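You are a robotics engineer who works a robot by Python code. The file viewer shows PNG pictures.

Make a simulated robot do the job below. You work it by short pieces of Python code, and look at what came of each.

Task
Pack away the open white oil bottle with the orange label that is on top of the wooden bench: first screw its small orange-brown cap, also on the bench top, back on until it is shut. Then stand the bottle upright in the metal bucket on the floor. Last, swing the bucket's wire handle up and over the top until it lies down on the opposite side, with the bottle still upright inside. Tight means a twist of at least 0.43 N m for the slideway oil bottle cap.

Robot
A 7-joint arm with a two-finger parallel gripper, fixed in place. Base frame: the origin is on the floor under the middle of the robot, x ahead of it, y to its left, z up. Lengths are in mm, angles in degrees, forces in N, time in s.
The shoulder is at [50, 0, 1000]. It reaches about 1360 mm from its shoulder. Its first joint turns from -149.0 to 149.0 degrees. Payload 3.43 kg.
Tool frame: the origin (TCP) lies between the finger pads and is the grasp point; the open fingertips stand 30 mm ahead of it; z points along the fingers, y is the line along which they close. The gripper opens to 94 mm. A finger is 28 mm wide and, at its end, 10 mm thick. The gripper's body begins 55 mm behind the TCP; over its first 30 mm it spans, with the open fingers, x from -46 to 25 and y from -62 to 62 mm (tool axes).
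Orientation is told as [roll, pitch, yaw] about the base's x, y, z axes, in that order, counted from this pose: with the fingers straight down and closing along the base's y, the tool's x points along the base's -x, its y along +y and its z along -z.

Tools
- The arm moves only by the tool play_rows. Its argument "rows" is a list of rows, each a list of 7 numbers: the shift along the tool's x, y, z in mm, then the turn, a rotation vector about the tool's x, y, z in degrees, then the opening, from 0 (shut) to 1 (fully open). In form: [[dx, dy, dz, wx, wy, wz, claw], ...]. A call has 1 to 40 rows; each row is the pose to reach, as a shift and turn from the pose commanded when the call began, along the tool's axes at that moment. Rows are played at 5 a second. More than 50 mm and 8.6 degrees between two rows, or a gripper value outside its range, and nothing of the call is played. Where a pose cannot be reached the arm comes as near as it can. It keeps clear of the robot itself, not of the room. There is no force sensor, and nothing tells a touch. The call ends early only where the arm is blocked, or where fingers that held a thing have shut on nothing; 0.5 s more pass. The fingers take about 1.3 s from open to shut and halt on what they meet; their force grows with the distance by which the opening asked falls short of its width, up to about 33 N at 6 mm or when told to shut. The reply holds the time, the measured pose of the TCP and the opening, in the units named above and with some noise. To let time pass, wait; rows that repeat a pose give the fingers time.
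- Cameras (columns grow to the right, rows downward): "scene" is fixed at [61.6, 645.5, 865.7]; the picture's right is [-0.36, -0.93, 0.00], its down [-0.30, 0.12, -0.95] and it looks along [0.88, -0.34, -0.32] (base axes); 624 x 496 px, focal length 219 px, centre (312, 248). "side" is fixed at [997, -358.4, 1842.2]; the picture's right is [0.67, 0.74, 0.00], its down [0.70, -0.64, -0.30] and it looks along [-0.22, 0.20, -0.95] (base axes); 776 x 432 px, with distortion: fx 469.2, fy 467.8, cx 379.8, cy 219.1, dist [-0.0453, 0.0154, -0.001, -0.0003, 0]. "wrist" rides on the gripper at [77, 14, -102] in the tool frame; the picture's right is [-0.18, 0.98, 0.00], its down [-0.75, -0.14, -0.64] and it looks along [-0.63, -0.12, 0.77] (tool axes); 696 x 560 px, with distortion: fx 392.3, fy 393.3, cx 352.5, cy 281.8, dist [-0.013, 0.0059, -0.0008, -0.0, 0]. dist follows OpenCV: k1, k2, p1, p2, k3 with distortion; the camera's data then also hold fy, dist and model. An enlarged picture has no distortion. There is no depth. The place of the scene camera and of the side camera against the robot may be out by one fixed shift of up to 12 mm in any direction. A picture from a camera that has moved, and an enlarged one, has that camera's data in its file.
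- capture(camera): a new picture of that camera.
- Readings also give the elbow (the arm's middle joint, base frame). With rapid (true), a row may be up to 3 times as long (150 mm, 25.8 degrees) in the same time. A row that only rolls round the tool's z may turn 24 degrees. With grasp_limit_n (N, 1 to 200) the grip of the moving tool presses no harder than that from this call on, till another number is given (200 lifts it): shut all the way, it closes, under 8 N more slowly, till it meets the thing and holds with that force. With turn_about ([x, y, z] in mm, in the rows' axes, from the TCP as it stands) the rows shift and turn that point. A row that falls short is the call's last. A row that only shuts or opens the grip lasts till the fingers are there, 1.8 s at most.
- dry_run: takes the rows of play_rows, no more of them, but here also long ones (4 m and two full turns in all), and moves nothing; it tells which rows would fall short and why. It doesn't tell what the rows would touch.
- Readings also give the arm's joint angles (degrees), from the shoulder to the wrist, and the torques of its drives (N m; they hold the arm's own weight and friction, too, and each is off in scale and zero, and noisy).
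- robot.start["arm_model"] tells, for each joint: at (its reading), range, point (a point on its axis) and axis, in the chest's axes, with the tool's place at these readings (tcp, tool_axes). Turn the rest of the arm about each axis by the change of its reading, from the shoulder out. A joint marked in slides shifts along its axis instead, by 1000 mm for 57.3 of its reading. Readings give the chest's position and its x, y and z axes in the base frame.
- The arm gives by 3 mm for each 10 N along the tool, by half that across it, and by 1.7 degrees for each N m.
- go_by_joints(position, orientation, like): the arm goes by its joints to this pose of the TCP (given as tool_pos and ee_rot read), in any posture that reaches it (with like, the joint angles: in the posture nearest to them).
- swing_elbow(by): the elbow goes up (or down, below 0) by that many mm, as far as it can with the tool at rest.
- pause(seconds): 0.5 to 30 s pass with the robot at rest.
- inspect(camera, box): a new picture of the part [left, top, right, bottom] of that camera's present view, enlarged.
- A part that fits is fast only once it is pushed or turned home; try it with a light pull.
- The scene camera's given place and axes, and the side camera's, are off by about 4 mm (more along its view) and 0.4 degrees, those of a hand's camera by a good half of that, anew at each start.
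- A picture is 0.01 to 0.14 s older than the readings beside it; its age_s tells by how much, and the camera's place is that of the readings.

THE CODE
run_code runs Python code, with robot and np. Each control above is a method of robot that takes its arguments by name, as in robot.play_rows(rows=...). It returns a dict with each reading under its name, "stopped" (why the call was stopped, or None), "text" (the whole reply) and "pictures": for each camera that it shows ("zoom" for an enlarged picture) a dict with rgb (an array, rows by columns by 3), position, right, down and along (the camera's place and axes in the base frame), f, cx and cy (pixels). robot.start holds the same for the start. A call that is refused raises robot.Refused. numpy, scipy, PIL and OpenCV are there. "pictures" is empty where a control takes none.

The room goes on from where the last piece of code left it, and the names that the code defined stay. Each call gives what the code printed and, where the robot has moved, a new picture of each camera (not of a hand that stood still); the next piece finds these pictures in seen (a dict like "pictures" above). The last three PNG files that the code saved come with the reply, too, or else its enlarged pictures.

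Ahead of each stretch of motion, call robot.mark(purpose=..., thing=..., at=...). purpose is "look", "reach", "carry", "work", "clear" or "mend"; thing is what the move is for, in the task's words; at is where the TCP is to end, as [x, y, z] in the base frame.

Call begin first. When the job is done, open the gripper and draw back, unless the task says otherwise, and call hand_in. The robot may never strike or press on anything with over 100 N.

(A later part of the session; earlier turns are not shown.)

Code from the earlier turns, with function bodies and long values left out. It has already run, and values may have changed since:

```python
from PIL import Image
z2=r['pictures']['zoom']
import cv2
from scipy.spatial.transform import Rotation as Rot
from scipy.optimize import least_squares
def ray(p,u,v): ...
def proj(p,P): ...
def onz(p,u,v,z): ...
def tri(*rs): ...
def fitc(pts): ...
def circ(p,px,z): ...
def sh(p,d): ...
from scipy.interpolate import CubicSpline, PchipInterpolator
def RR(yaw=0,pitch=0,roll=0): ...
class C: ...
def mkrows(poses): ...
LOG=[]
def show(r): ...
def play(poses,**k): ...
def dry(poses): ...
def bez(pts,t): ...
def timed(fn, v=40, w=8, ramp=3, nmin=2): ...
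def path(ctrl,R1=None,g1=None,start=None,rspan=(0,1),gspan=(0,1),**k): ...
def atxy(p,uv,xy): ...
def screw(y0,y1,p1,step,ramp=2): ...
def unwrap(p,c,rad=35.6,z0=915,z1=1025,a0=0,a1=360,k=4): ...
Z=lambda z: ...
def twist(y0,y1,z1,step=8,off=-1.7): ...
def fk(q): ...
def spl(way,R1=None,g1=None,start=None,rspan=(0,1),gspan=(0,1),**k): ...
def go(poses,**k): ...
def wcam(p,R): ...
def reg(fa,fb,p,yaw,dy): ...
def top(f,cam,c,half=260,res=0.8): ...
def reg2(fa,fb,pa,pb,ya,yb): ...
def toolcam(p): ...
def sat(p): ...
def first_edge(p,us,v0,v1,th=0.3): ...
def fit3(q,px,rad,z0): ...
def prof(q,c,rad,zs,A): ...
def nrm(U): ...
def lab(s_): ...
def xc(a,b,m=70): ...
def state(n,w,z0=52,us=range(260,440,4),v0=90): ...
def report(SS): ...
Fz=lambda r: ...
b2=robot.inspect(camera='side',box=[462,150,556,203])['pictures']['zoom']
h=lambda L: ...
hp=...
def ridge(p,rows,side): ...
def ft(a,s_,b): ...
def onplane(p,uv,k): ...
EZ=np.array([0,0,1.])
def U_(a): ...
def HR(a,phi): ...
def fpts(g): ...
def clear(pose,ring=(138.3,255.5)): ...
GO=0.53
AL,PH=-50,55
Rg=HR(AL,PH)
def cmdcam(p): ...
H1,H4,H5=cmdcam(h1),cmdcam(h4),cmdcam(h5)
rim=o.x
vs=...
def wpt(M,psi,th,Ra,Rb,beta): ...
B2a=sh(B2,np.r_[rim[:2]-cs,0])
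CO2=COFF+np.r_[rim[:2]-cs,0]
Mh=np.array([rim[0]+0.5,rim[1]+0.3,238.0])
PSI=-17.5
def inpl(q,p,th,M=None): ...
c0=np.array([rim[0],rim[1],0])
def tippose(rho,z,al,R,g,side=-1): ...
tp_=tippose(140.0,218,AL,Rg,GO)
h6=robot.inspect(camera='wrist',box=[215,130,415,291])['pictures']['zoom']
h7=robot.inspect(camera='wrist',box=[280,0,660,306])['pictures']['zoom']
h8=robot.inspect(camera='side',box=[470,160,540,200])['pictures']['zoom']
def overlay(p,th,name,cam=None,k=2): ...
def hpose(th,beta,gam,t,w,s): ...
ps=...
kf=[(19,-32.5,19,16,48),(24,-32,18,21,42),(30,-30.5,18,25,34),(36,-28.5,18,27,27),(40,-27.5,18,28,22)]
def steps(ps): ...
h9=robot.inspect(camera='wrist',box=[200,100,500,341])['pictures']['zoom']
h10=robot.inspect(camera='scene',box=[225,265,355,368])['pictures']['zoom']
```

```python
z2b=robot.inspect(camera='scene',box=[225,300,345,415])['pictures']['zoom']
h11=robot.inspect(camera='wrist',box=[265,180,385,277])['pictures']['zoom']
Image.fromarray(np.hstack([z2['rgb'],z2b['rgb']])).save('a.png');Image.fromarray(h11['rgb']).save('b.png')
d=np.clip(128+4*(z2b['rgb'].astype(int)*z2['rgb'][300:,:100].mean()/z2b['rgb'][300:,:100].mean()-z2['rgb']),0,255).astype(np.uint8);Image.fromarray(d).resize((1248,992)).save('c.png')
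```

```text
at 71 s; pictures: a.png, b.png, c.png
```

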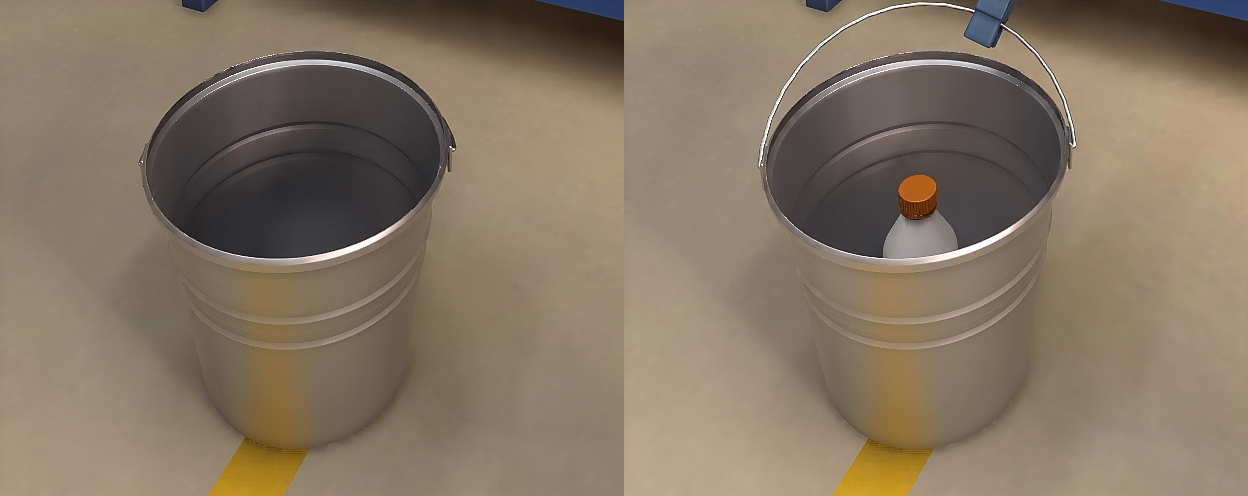

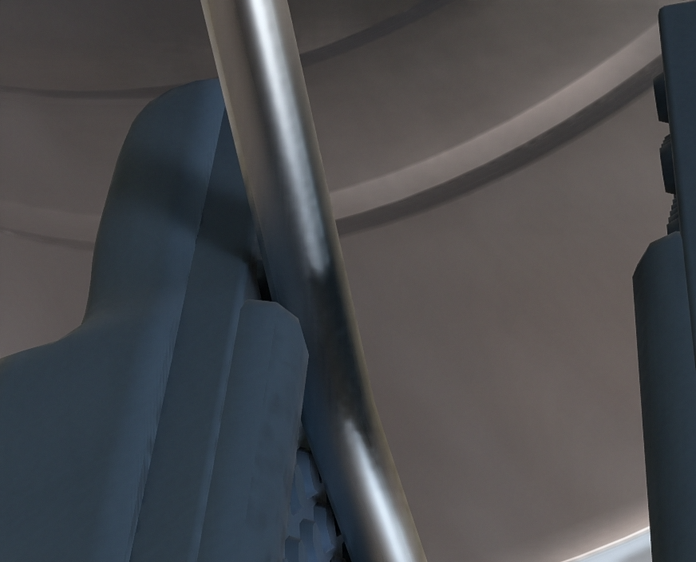

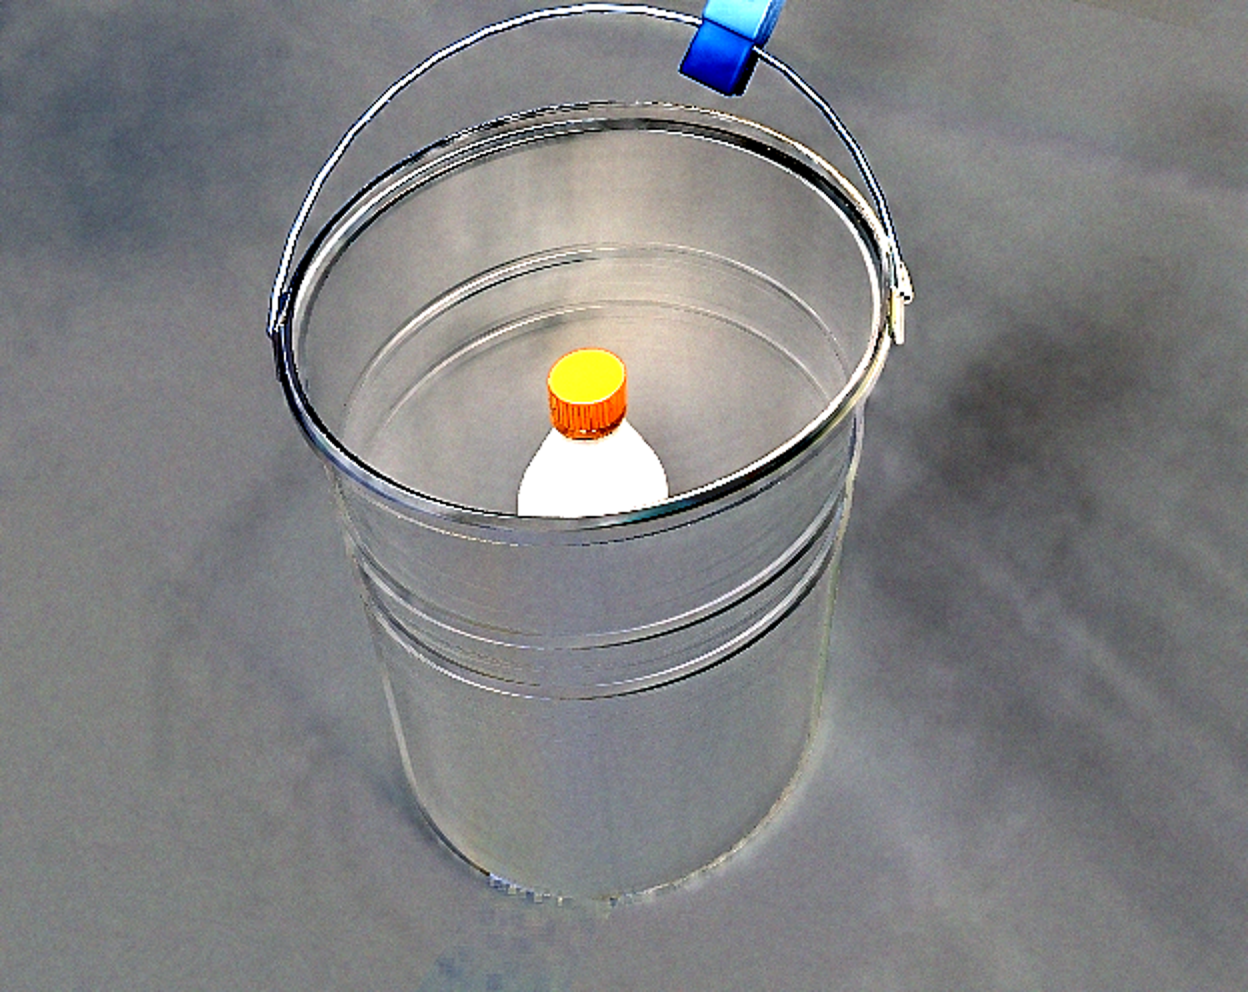

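```python
K=np.array([(40,-27.5,18,28,22,-8.9),(43,-27.2,17,21,22,-8.9),(48,-26.5,15.5,16.5,22,-8.9),(70,-20,7,16,22,-8.9),(90,-13,0,16,22,0),(110,-7,-8,16,22,8.9),(135,-1,-20,16,22,8.9),(152,0,-25,16,22,8.9)])
fK=PchipInterpolator(K[:,0],K[:,1:])
ths=[42,46,52,59,67,75,83,91,99,107,115,123,131,138,144,149,152]
ps=[hpose(t,*fK(t)) for t in ths];steps(ps)
r=go(ps+[ps[-1]])
h12=robot.inspect(camera='wrist',box=[0,0,520,418])['pictures']['zoom']
h13=robot.inspect(camera='scene',box=[205,280,355,410])['pictures']['zoom']
h14=robot.inspect(camera='side',box=[445,100,575,200])['pictures']['zoom']
SO2=B2a['position']-b2['position']
overlay(h12,152,'a.png',k=2);overlay(h13,152,'b.png',cam=sh(h13,CO2));overlay(h14,152,'c.png',cam=sh(h14,SO2))
```

```text
7.8 1.4 clr 46.2 tip- [105.38 305.72] tip+ [ 88.6  317.43] L 1029
11.9 3.0 clr 56.5 tip- [103.63 316.55] tip+ [ 86.76 327.31] L 1013
14.9 4.4 clr 69.4 tip- [ 95.82 327.14] tip+ [ 79.03 336.47] L 994
17.7 5.1 clr 84.3 tip- [ 84.39 337.88] tip+ [ 68.08 345.59] L 975
20.9 5.8 clr 101.1 tip- [ 69.6  348.42] tip+ [ 54.67 354.25] L 955
20.5 6.0 clr 116.5 tip- [ 54.71 356.36] tip+ [ 42.65 360.2 ] L 936
18.3 6.2 clr 129.5 tip- [ 41.51 361.74] tip+ [ 33.99 363.51] L 922
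18.3 5.9 clr 139.6 tip- [ 29.65 364.94] tip+ [ 30.75 364.69] L 910
18.0 5.6 clr 136.2 tip- [ 22.82 365.82] tip+ [ 34.86 363.68] L 900
18.9 5.3 clr 128.1 tip- [ 26.13 364.23] tip+ [ 44.98 360.28] L 894
21.8 4.9 clr 114.8 tip- [ 39.59 359.33] tip+ [ 60.3  353.75] L 890
22.1 4.5 clr 99.0 tip- [ 55.49 351.41] tip+ [ 76.26 344.42] L 892
21.7 4.5 clr 81.7 tip- [ 70.91 341.03] tip+ [ 91.21 332.57] L 895
18.7 4.4 clr 65.6 tip- [ 83.12 330.44] tip+ [102.73 320.47] L 897
16.1 4.1 clr 51.5 tip- [ 92.43 320.37] tip+ [111.27 309.03] L 900
13.4 3.7 clr 39.5 tip- [ 99.29 311.37] tip+ [117.38 298.85] L 904
8.0 2.3 clr 32.2 tip- [103.   305.74] tip+ [120.57 292.5 ] L 907
t 75.0 stopped None pos [650.7, 530.1, 326.3] rot [-36.1, 0.0, 72.3] w 22.4 
  q [-49.2, 55.6, 11.6, 11.6, -45.3, -49.6, 5.3] tau [-2.16, 26.94, -19.66, -17.7, -0.31, -0.2, -0.09]
  cmd [650.62 529.01 323.08] [-37.    0.   72.5]
at 75 s; pictures: scene, wrist, side, a.png, b.png, c.png
```

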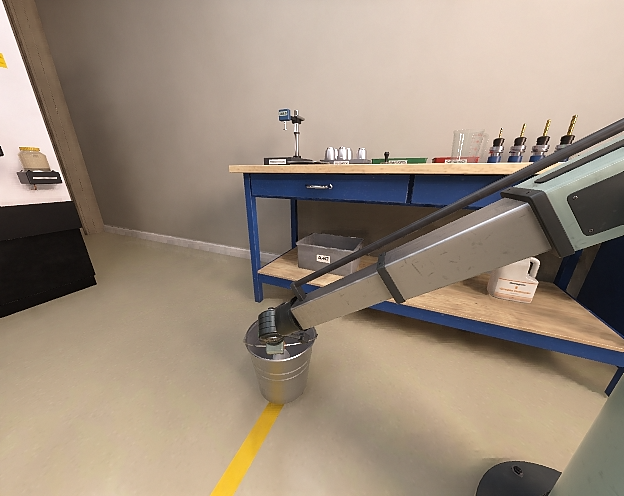

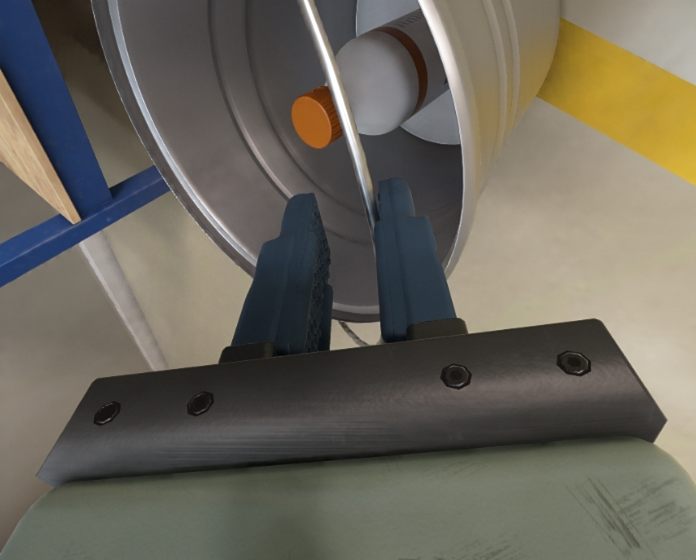

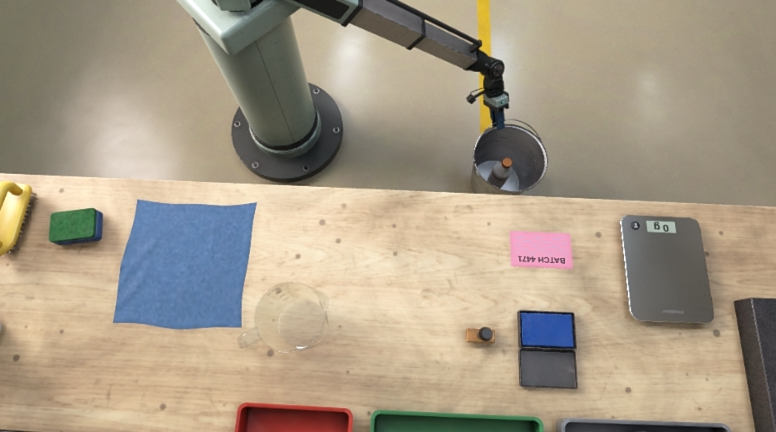

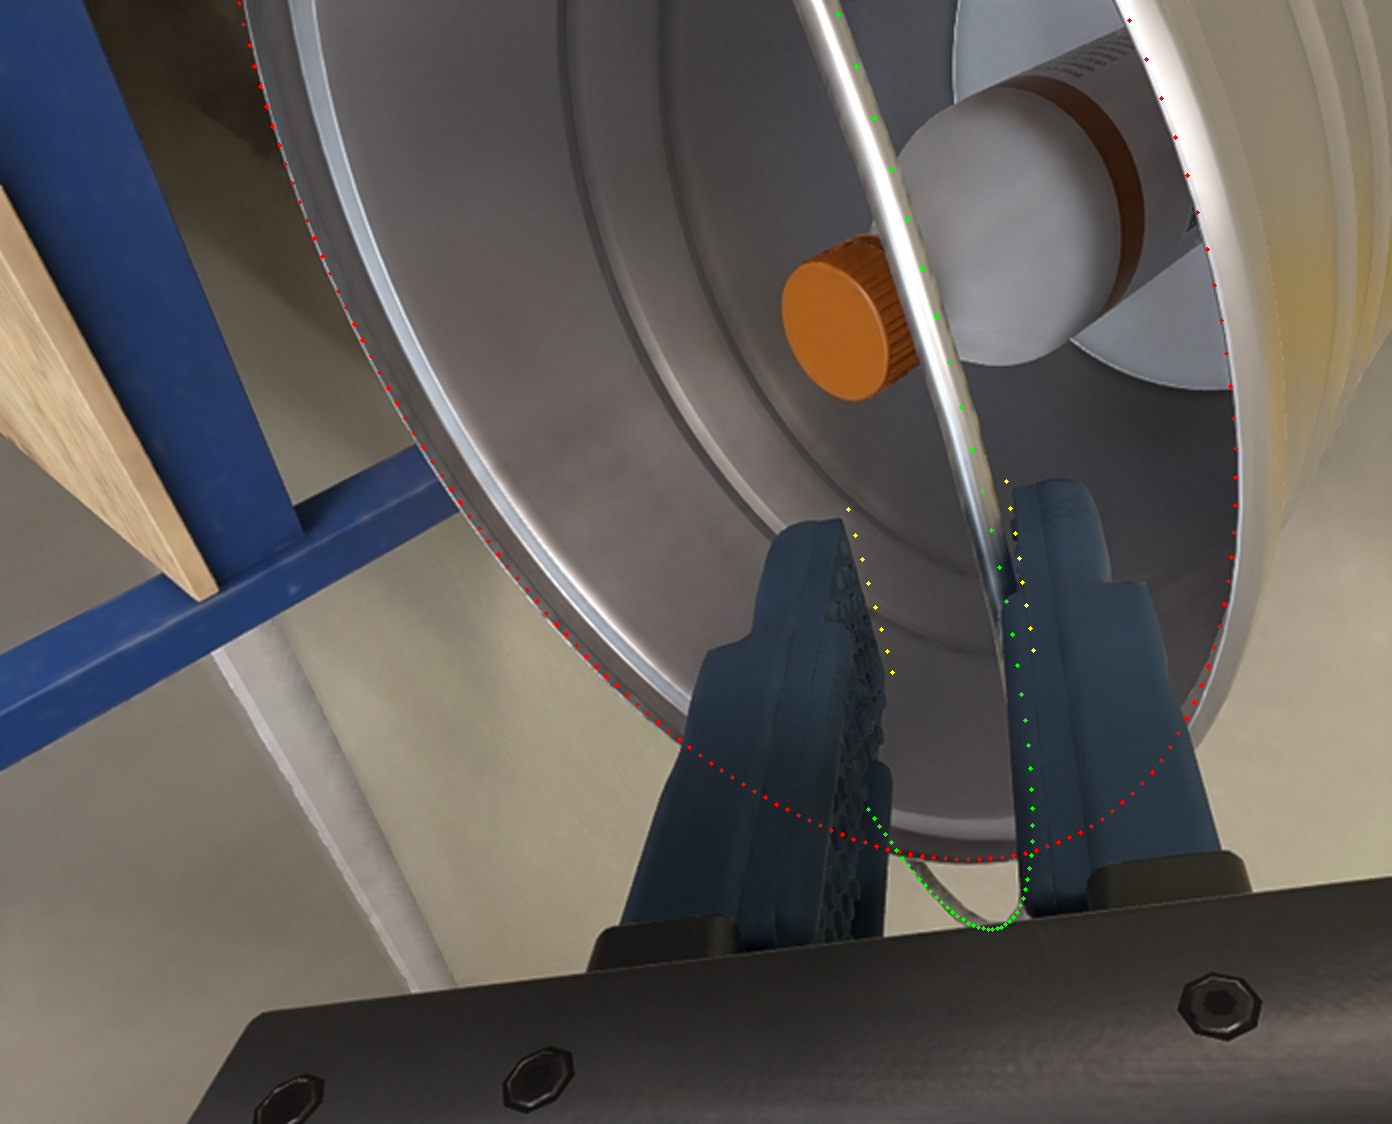

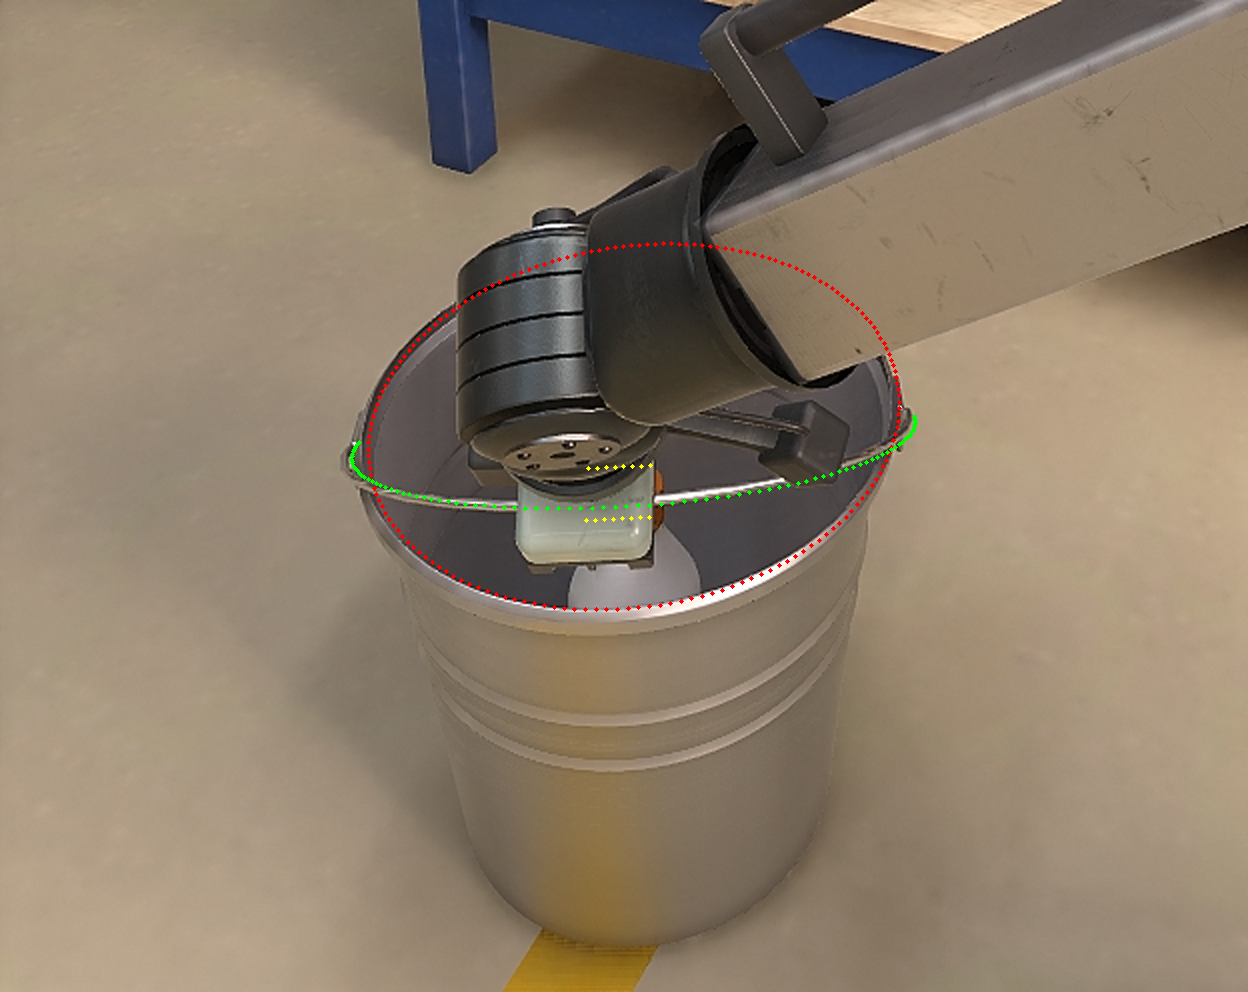

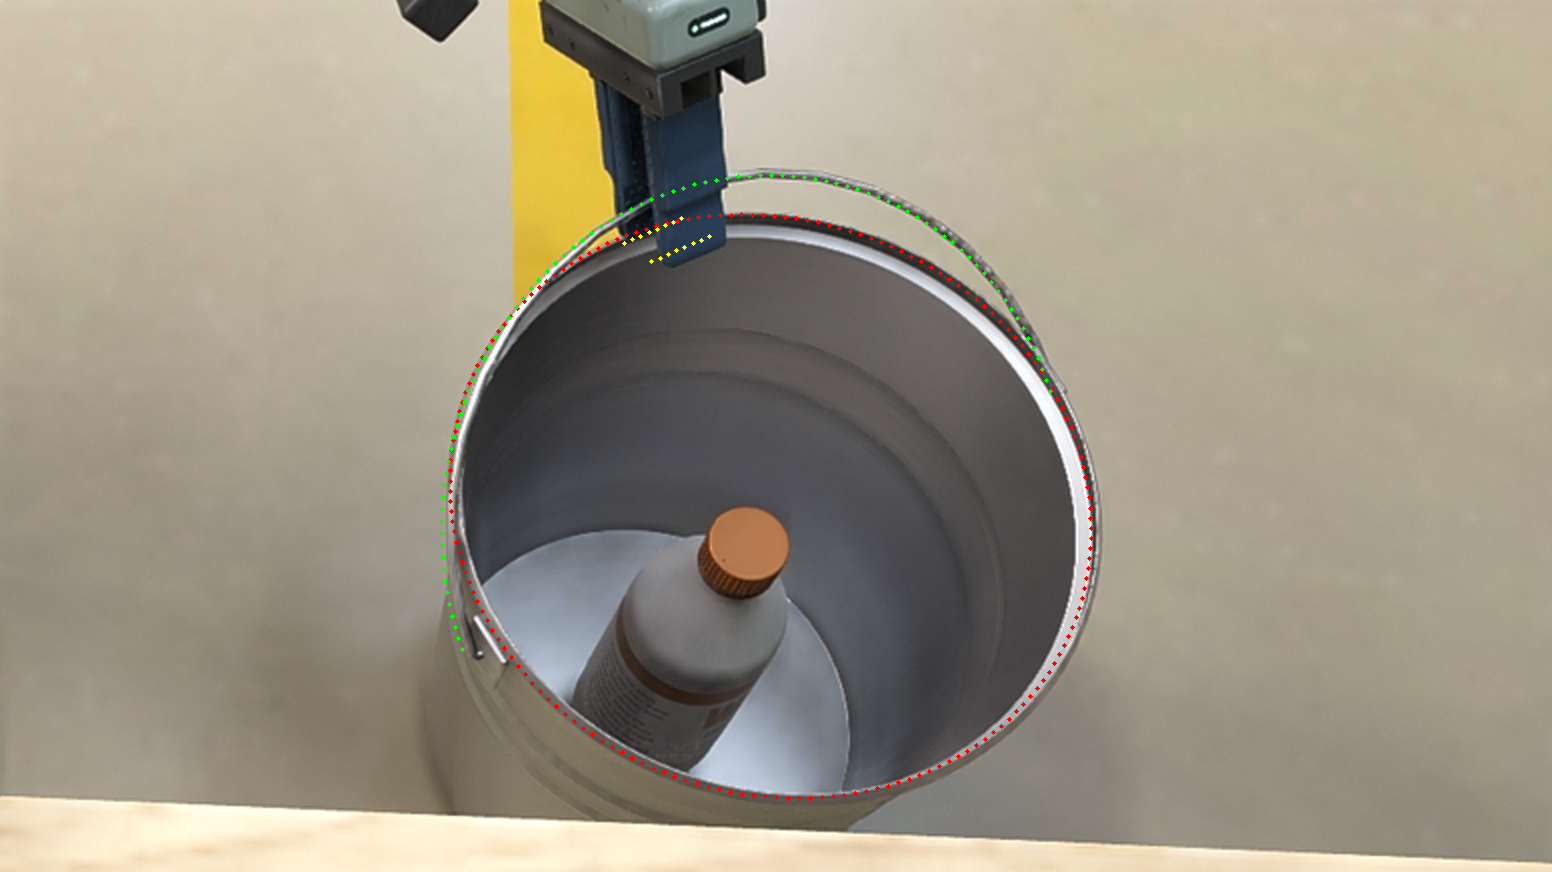

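```python
Rt=lambda tilt:hpose(90+tilt,0,0,0,20,0)[1]
L_=[(124,290,40,30),(127.2,285,44,38),(130,279.5,48,46),(132.5,274,52,50),(135,269,55,50),(137.6,263.5,55,50),(139.8,258,55,50),(140.3,251,55,50),(140.3,242,55,50),(140.3,233,55,50),(140.3,225,55,50),(140.5,219,55,50),(141,215,55,50)]
ps=[tippose(a,b,PSI+180,Rt(t),w/94,side=1) for a,b,t,w in L_];steps(ps)
r=go(ps)
h15=robot.inspect(camera='wrist',box=[130,0,600,378])['pictures']['zoom']
h16=robot.inspect(camera='side',box=[445,100,575,200])['pictures']['zoom']
overlay(h15,183.5,'a.png',k=2);overlay(h16,183.5,'c.png',cam=sh(h16,SO2),k=1)
```

```text
2.1 3.0 clr 28.7 tip- [101.02 309.28] tip+ [124. 290.] L 908
3.8 4.0 clr 22.8 tip- [ 99.87 311.4 ] tip+ [127.2 285. ] L 911
4.0 4.0 clr 16.6 tip- [ 99.22 313.68] tip+ [130.  279.5] L 915
5.9 4.0 clr 10.6 tip- [101.72 313.4 ] tip+ [132.5 274. ] L 921
7.1 3.0 clr 5.8 tip- [106.32 309.96] tip+ [135. 269.] L 927
6.1 0.0 clr 5.0 tip- [108.92 304.46] tip+ [137.6 263.5] L 929
5.9 0.0 clr 2.9 tip- [111.12 298.96] tip+ [139.8 258. ] L 932
7.0 0.0 clr 4.9 tip- [111.62 291.96] tip+ [140.3 251. ] L 937
9.0 0.0 clr 12.3 tip- [111.62 282.96] tip+ [140.3 242. ] L 942
9.0 0.0 clr 19.6 tip- [111.62 273.96] tip+ [140.3 233. ] L 948
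8.0 0.0 clr 23.4 tip- [111.62 265.96] tip+ [140.3 225. ] L 953
6.0 0.0 clr 18.5 tip- [111.82 259.96] tip+ [140.5 219. ] L 957
4.0 0.0 clr 14.8 tip- [112.32 255.96] tip+ [141. 215.] L 960
Traceback (most recent call last):
  File "code55", line 5, in <module>
    r=go(ps)
  File "code23", line 6, in go
    if 'every row is in reach' not in t: raise RuntimeError(t)
                                         ^^^^^^^^^^^^^^^^^^^^^
RuntimeError: would fall short: row 1, 2, 3, 4, 5, 6, 7, 8, 9, 10, 11, 12, 13 (row 1: the arm would meet the robot's body; short by 2.0 mm and 3.0 degrees; no clear posture reaches the last pose from here)
at 75 s; pictures: scene, wrist, side
```

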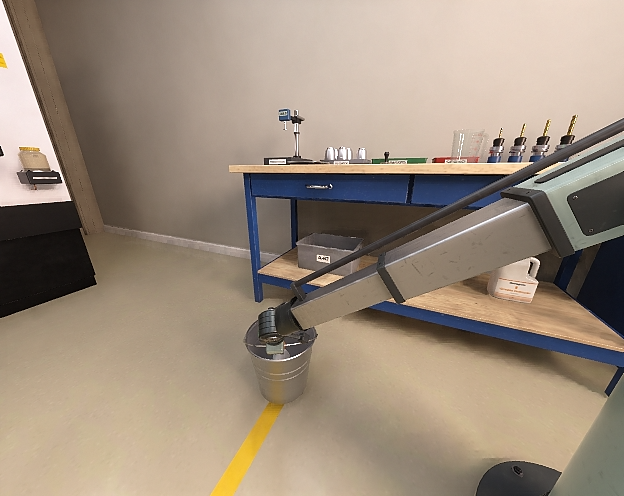

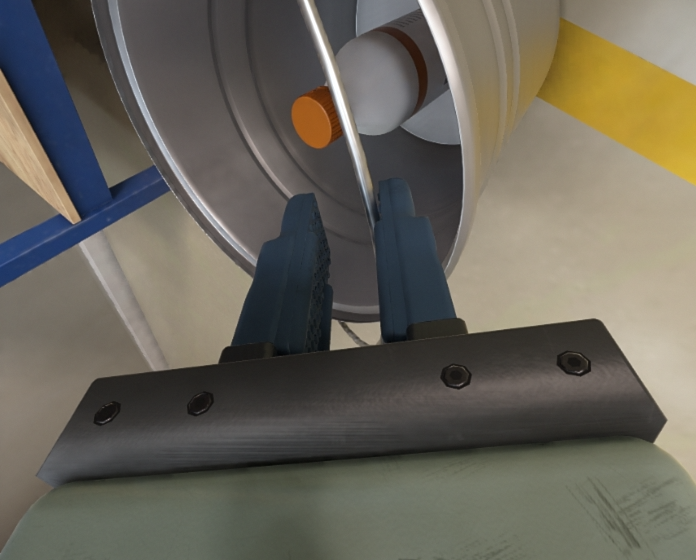

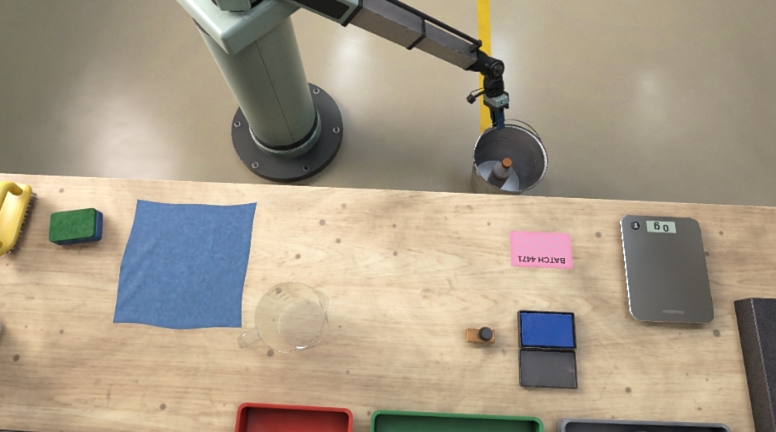

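```python
def wr(p):
    w_=p[0]-200*p[1][:,2]-[50,0,1000];return round(np.degrees(np.arctan2(w_[1],w_[0])),1),round(np.degrees(np.arctan2(w_[2],np.hypot(*w_[:2]))),1),round(np.linalg.norm(w_))
def tst(p): 
    print(wr(p),robot.dry_run(rows=mkrows([p]))['text'][:170])
print(wr((C.p,C.R)))
for d in ([0,0,-5],[0,0,-20],[0,0,-60],[0,0,20],[100,-100,-60],[100,-100,-120],[200,-400,-150],[-100,200,-100]): print(d,end=' ');tst((C.p+d,C.R,C.g))
```

```text
(np.float64(49.3), np.float64(-34.8), 907)
[0, 0, -5] (np.float64(49.3), np.float64(-35.0), 910) would fall short: row 1 (row 1: the arm would meet the robot's body; short by 5.0 mm and 0.0 degrees; no clear posture reaches the last pose from here; it does with the t
[0, 0, -20] (np.float64(49.3), np.float64(-35.8), 919) would fall short: row 1 (row 1: the arm would meet the robot's body; short by 20.0 mm and 0.0 degrees; no clear posture reaches the last pose from here; it does with the 
[0, 0, -60] (np.float64(49.3), np.float64(-37.8), 943) would fall short: row 1 (row 1: the arm would meet the robot's body; short by 60.0 mm and 0.0 degrees; no clear posture reaches the last pose from here; it does with the 
[0, 0, 20] (np.float64(49.3), np.float64(-33.7), 896) every row is in reach
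[100, -100, -60] (np.float64(38.5), np.float64(-37.7), 945) every row is in reach
[100, -100, -120] (np.float64(38.5), np.float64(-40.4), 983) would fall short: row 1 (row 1: the arm would meet the robot's body; short by 178.0 mm and 0.0 degrees; no clear posture reaches the last pose from here; it does with the
[200, -400, -150] (np.float64(13.5), np.float64(-43.4), 971) every row is in reach
[-100, 200, -100] (np.float64(63.2), np.float64(-35.8), 1056) would fall short: row 1 (row 1: the arm would meet the robot's body; short by 245.0 mm and 0.0 degrees; no clear posture reaches the last pose from here)
at 75 s; pictures: scene, wrist, side
```

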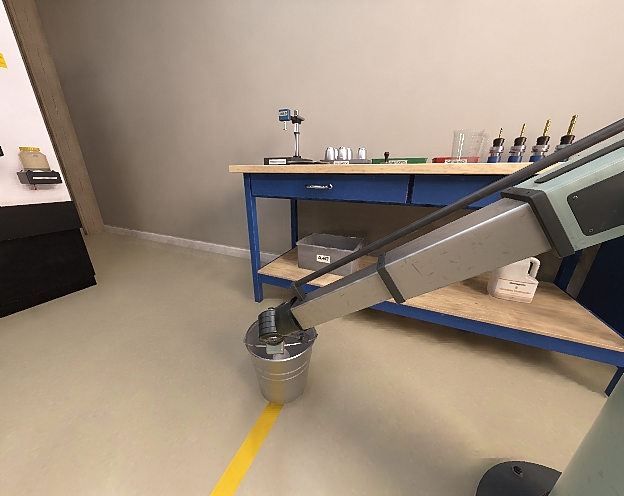

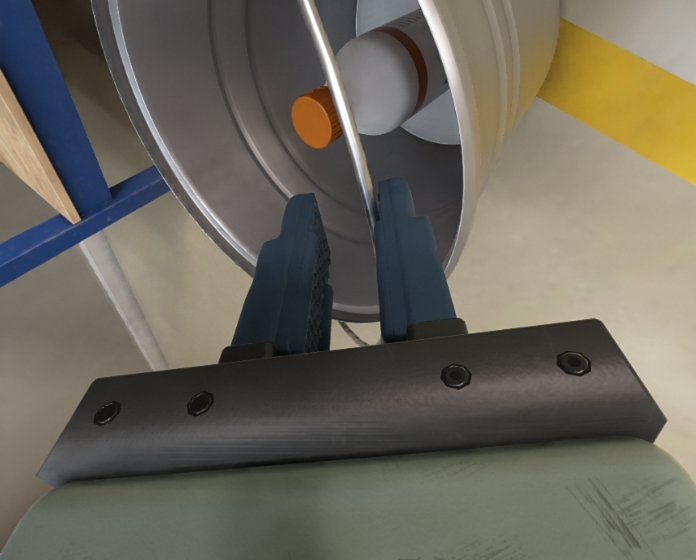

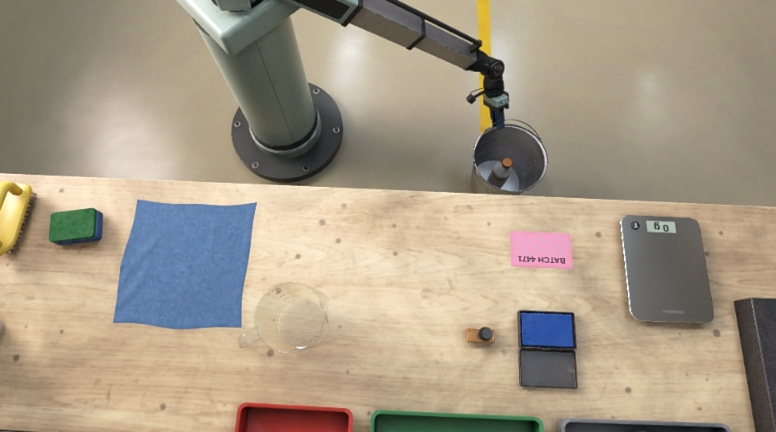

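```python
print(LOG[-1][2]['text'])
def ok(p): return 'every row' in robot.dry_run(rows=mkrows([(C.p+[0,0,80],C.R,C.g),p]))['text']
lim={}
for az in (44,47,49,51,53,55):
    lo,hi=-40,-30
    for i in range(6):
        m=(lo+hi)/2;w_=np.array([50,0,1000])+950*(U_(az)*np.cos(np.radians(m))+EZ*np.sin(np.radians(m)))
        if ok((w_+200*C.R[:,2],C.R,C.g)): hi=m
        else: lo=m
    lim[az]=hi
print(lim)
def RB(beta,tilt,lean): return Rot.from_euler('z',-beta,degrees=True).as_matrix()@Rt(tilt)@Rot.from_euler('y',lean,degrees=True).as_matrix()
def marg(p):
    a,e_,L=wr(p);return round(e_-np.interp(a,list(lim),list(lim.values())),1),L
for tilt in (33,37,45):
    for beta in (0,10,20,30,40):
        print(tilt,beta,[(lean,)+tuple(map(float,marg(tippose(141,214,PSI+180-beta,RB(beta,tilt,lean),0.5,1)))) for lean in (0,10,20,30)])
```

```text
clock: 75.0
tool_pos: [650.7, 530.1, 326.3]
ee_rot: [-36.1, 0.0, 72.3]
width: 22.4
joint angles: [-49.2, 55.6, 11.6, 11.6, -45.3, -49.6, 5.3]
joint torques: [-2.16, 26.94, -19.66, -17.7, -0.31, -0.2, -0.09]
elbow: [483.3, 503.6, 543.9]
joints allow a turn about the tool's z of: [160.0, -170.0]
chest position: [-0.0, -0.4, 999.9]
chest axes: [[1.0, 0.0, 0.0], [0.0, 1.0, 0.0], [0.0, 0.0, 1.0]]
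{44: -37.34375, 47: -35.9375, 49: -34.6875, 51: -33.75, 53: -32.34375, 55: -31.25}
33 0 [(0, -3.2, 945.0), (10, -2.5, 977.0), (20, -1.9, 1013.0), (30, -1.5, 1051.0)]
33 10 [(0, -2.2, 978.0), (10, -1.2, 1012.0), (20, -0.5, 1049.0), (30, 0.0, 1088.0)]
33 20 [(0, -1.0, 1013.0), (10, 0.2, 1047.0), (20, 1.1, 1085.0), (30, 1.7, 1123.0)]
33 30 [(0, 0.5, 1048.0), (10, 1.7, 1083.0), (20, 2.7, 1119.0), (30, 3.5, 1157.0)]
33 40 [(0, 2.0, 1083.0), (10, 3.2, 1117.0), (20, 4.5, 1152.0), (30, 5.3, 1187.0)]
37 0 [(0, -4.2, 946.0), (10, -3.5, 978.0), (20, -3.0, 1013.0), (30, -2.4, 1052.0)]
37 10 [(0, -3.1, 980.0), (10, -2.3, 1014.0), (20, -1.4, 1051.0), (30, -0.7, 1089.0)]
37 20 [(0, -1.8, 1017.0), (10, -0.7, 1051.0), (20, 0.4, 1088.0), (30, 1.0, 1126.0)]
37 30 [(0, -0.3, 1054.0), (10, 1.0, 1088.0), (20, 2.0, 1124.0), (30, 2.7, 1161.0)]
37 40 [(0, 1.4, 1091.0), (10, 2.7, 1124.0), (20, 3.8, 1159.0), (30, 4.7, 1193.0)]
45 0 [(0, -6.7, 950.0), (10, -5.9, 982.0), (20, -5.1, 1017.0), (30, -4.4, 1055.0)]
45 10 [(0, -5.5, 988.0), (10, -4.4, 1021.0), (20, -3.5, 1057.0), (30, -2.5, 1095.0)]
45 20 [(0, -4.0, 1028.0), (10, -2.7, 1062.0), (20, -1.5, 1098.0), (30, -0.4, 1134.0)]
45 30 [(0, -2.2, 1068.0), (10, -0.8, 1102.0), (20, 0.6, 1137.0), (30, 1.6, 1172.0)]
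45 40 [(0, -0.2, 1108.0), (10, 1.4, 1141.0), (20, 2.5, 1174.0), (30, 3.4, 1207.0)]
at 75 s; pictures: scene, wrist, side
```

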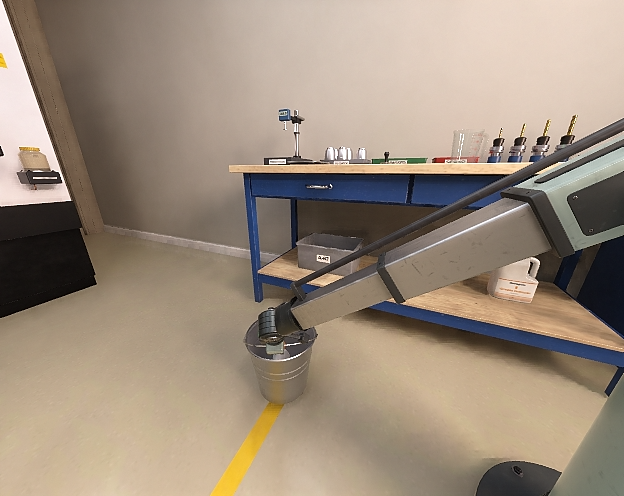

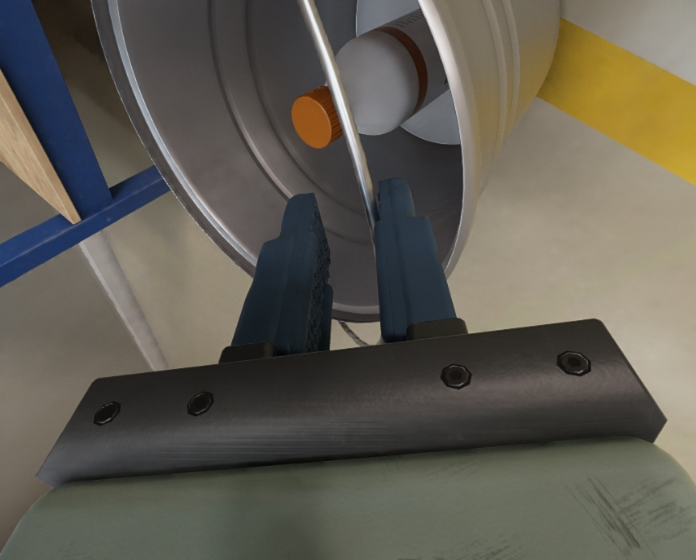

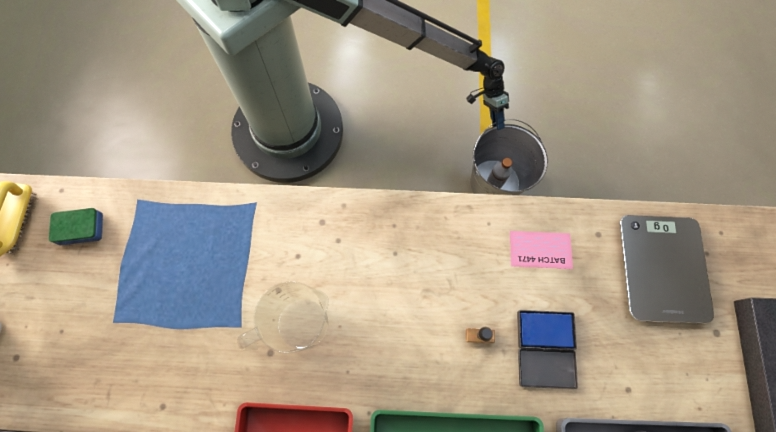

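```python
H12=cmdcam(h12)
near=h([(1117,3),(1160,105),(1195,210),(1220,320),(1236,440),(1232,570),(1213,665)])
far=h([(241,5),(268,125),(310,238),(365,357),(415,442),(465,520),(560,638),(670,740),(895,856),(965,864)])
o=least_squares(lambda x:[np.linalg.norm(onz(H12,*p,x[2])[:2]-x[:2])-137.0 for p in near]+[0.5*(np.linalg.norm(onz(H12,*p,x[2])[:2]-x[:2])-138) for p in far],rim);print(o.x,rim,o.fun)
o2=least_squares(lambda x:[np.linalg.norm(onz(h12,*p,x[2])[:2]-x[:2])-137.0 for p in near]+[0.5*(np.linalg.norm(onz(h12,*p,x[2])[:2]-x[:2])-138) for p in far],rim);print('by readings',o2.x)
c0=np.array([o.x[0],o.x[1],0]);Mh=c0+[0.5,0.3,238]
def contact(p):
    # handle angle and depth at which the wire rests on the +y pad
    for th in np.arange(140,200,0.1):
        X=(np.array([wpt(Mh,PSI,th,146,146,b) for b in np.arange(-10,50,1.)])-p[0])@p[1]
        X=X[np.abs(X[:,0])<14]
        if len(X) and X[:,1].max()>p[2]*47-2.1: return round(float(th),1),np.round(30-X[[0,np.argmax(X[:,1]),-1],2],1)
ps=[]
for th,be,ga,t,w in [(152,2,-25,16,26),(152.3,6,-25.5,15.5,33),(153,12,-27,15,42),(154,18,-29,15,50),(155.5,24,-31,15,50),(157.5,29,-34,14.5,50),(160,33,-37,14,50)]:
    ps.append(hpose(th,be,ga,t,w,w/2-2.1))
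RF=RB(35,36,0);Rl=ps[-1][1]
for i,(a,b) in enumerate([(135.5,265),(138.6,260),(140.4,254),(140.7,246),(140.7,237),(140.7,229),(141,222),(141.5,217),(142.5,214)]):
    k=min(1,(i+1)/4);R=Rl@Rot.from_rotvec(k*Rot.from_matrix(Rl.T@RF).as_rotvec()).as_matrix()
    ps.append(tippose(a,b,PSI+145,R,50/94,1))
steps(ps)
print([(float(marg(p)[0]),contact(p)) for p in ps])
dry(ps)
```

```text
[774.08 490.96 258.46] [774.32 489.55 257.22] [ 0.06  0.09  0.15  0.04  0.21  0.    0.05 -1.29 -0.16 -0.14  0.38  0.    0.73  0.88  0.16 -0.83 -0.98]
by readings [774.09 493.41 256.77]
6.8 2.0 clr 32.0 tip- [ 99.85 308.11] tip+ [120.61 292.46] L 917
11.1 4.0 clr 30.7 tip- [ 95.15 311.66] tip+ [121.48 291.86] L 935
16.2 6.1 clr 27.5 tip- [ 89.71 314.46] tip+ [123.25 289.59] L 964
15.7 6.1 clr 22.7 tip- [ 85.38 314.84] tip+ [125.25 285.64] L 994
15.6 6.1 clr 16.5 tip- [ 88.07 309.43] tip+ [127.62 280.18] L 1025
13.1 5.2 clr 10.4 tip- [ 90.79 303.07] tip+ [130.49 274.14] L 1049
10.8 4.3 clr 5.4 tip- [ 93.29 296.43] tip+ [133.14 267.54] L 1067
3.2 2.8 clr 6.4 tip- [ 95.52 294.16] tip+ [135.5 265. ] L 1063
5.9 2.8 clr 3.5 tip- [ 98.39 289.33] tip+ [138.6 260. ] L 1060
6.4 2.8 clr 2.6 tip- [100.03 283.41] tip+ [140.4 254. ] L 1056
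8.2 2.8 clr 7.6 tip- [100.25 275.39] tip+ [140.7 246. ] L 1054
9.0 0.0 clr 12.9 tip- [100.25 266.39] tip+ [140.7 237. ] L 1059
8.0 0.0 clr 17.5 tip- [100.25 258.39] tip+ [140.7 229. ] L 1063
7.0 0.0 clr 21.9 tip- [100.55 251.39] tip+ [141. 222.] L 1067
5.0 0.0 clr 24.1 tip- [101.05 246.39] tip+ [141.5 217. ] L 1069
3.2 0.0 clr 21.6 tip- [102.05 243.39] tip+ [142.5 214. ] L 1071
[(0.1, (152.1, array([15.4, 15.9, 15.4]))), (0.8, (152.4, array([14.9, 15.4, 14.9]))), (1.9, (153.1, array([14.4, 14.9, 14.4]))), (2.8, (154.1, array([14.4, 14.9, 14.4]))), (3.4, (155.6, array([14.4, 14.9, 14.4]))), (3.9, (157.6, array([13.9, 14.4, 13.9]))), (4.1, (160.1, array([13.4, 13.9, 13.4]))), (3.9, (161.8, array([12. , 11.9, 11.2]))), (3.3, (165.1, array([9.8, 9.3, 8.8]))), (2.8, (168.3, array([9.1, 8.2, 7.9]))), (2.2, (171.5, array([10.7,  9.4,  9.4]))), (1.8, (175.5, array([11.4, 11.1, 10.5]))), (1.5, (179.2, array([11.5, 11.7, 11.3]))), (1.1, (182.8, array([10.4, 11. , 11. ]))), (0.9, (185.7, array([ 8.8,  9.4, 10. ]))), (0.7, (188.1, array([5.8, 6.6, 7.8])))]
every row is in reach
at 75 s; pictures: scene, wrist, side
```

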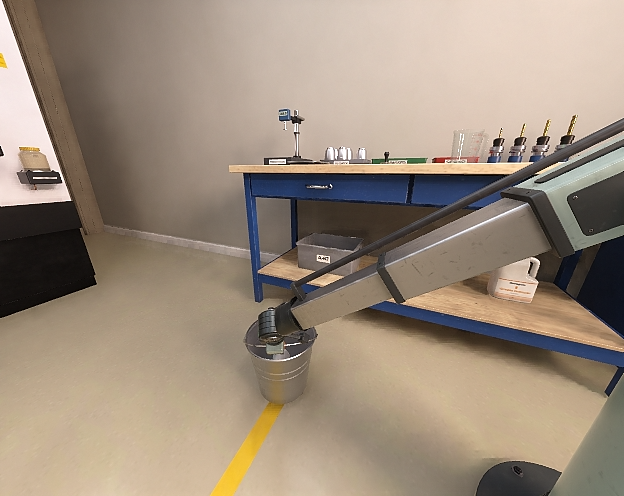

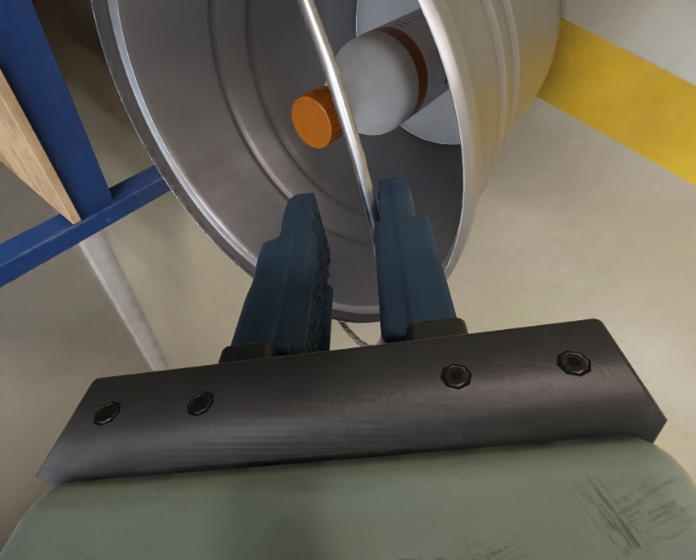

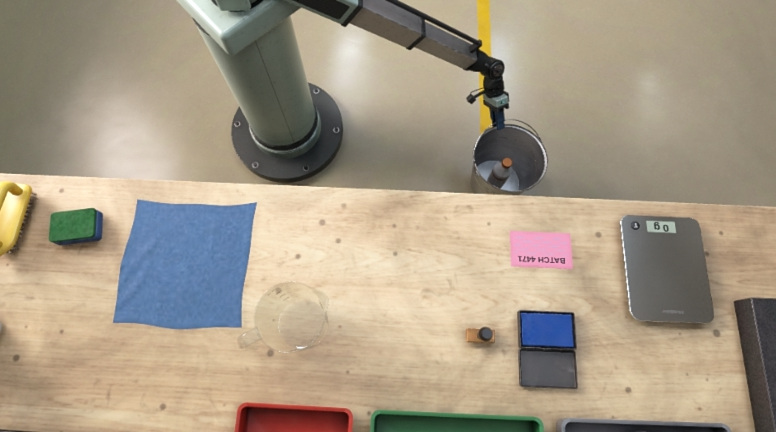

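```python
robot.mark(purpose='work',thing="bucket's wire handle",at=list(map(float,ps[-1][0])))
r=go(ps[:7]+[ps[6]])
h17=robot.inspect(camera='wrist',box=[0,0,520,418])['pictures']['zoom']
h18=robot.inspect(camera='scene',box=[220,310,300,374])['pictures']['zoom']
overlay(h17,160,'a.png',k=2);Image.fromarray(h18['rgb']).save('b.png')
```

```text
t 77.1 stopped None pos [699.3, 598.5, 307.6] rot [-35.2, 10.9, 41.3] w 49.7 
  q [-49.9, 60.1, 16.2, 16.2, -33.9, -78.9, 17.4] tau [-1.79, 32.85, -17.2, -15.97, -0.49, -0.45, -0.14]
  cmd [698.45 598.07 305.83] [-36.03  10.74  41.11]
at 77 s; pictures: scene, wrist, side, a.png, b.png
```

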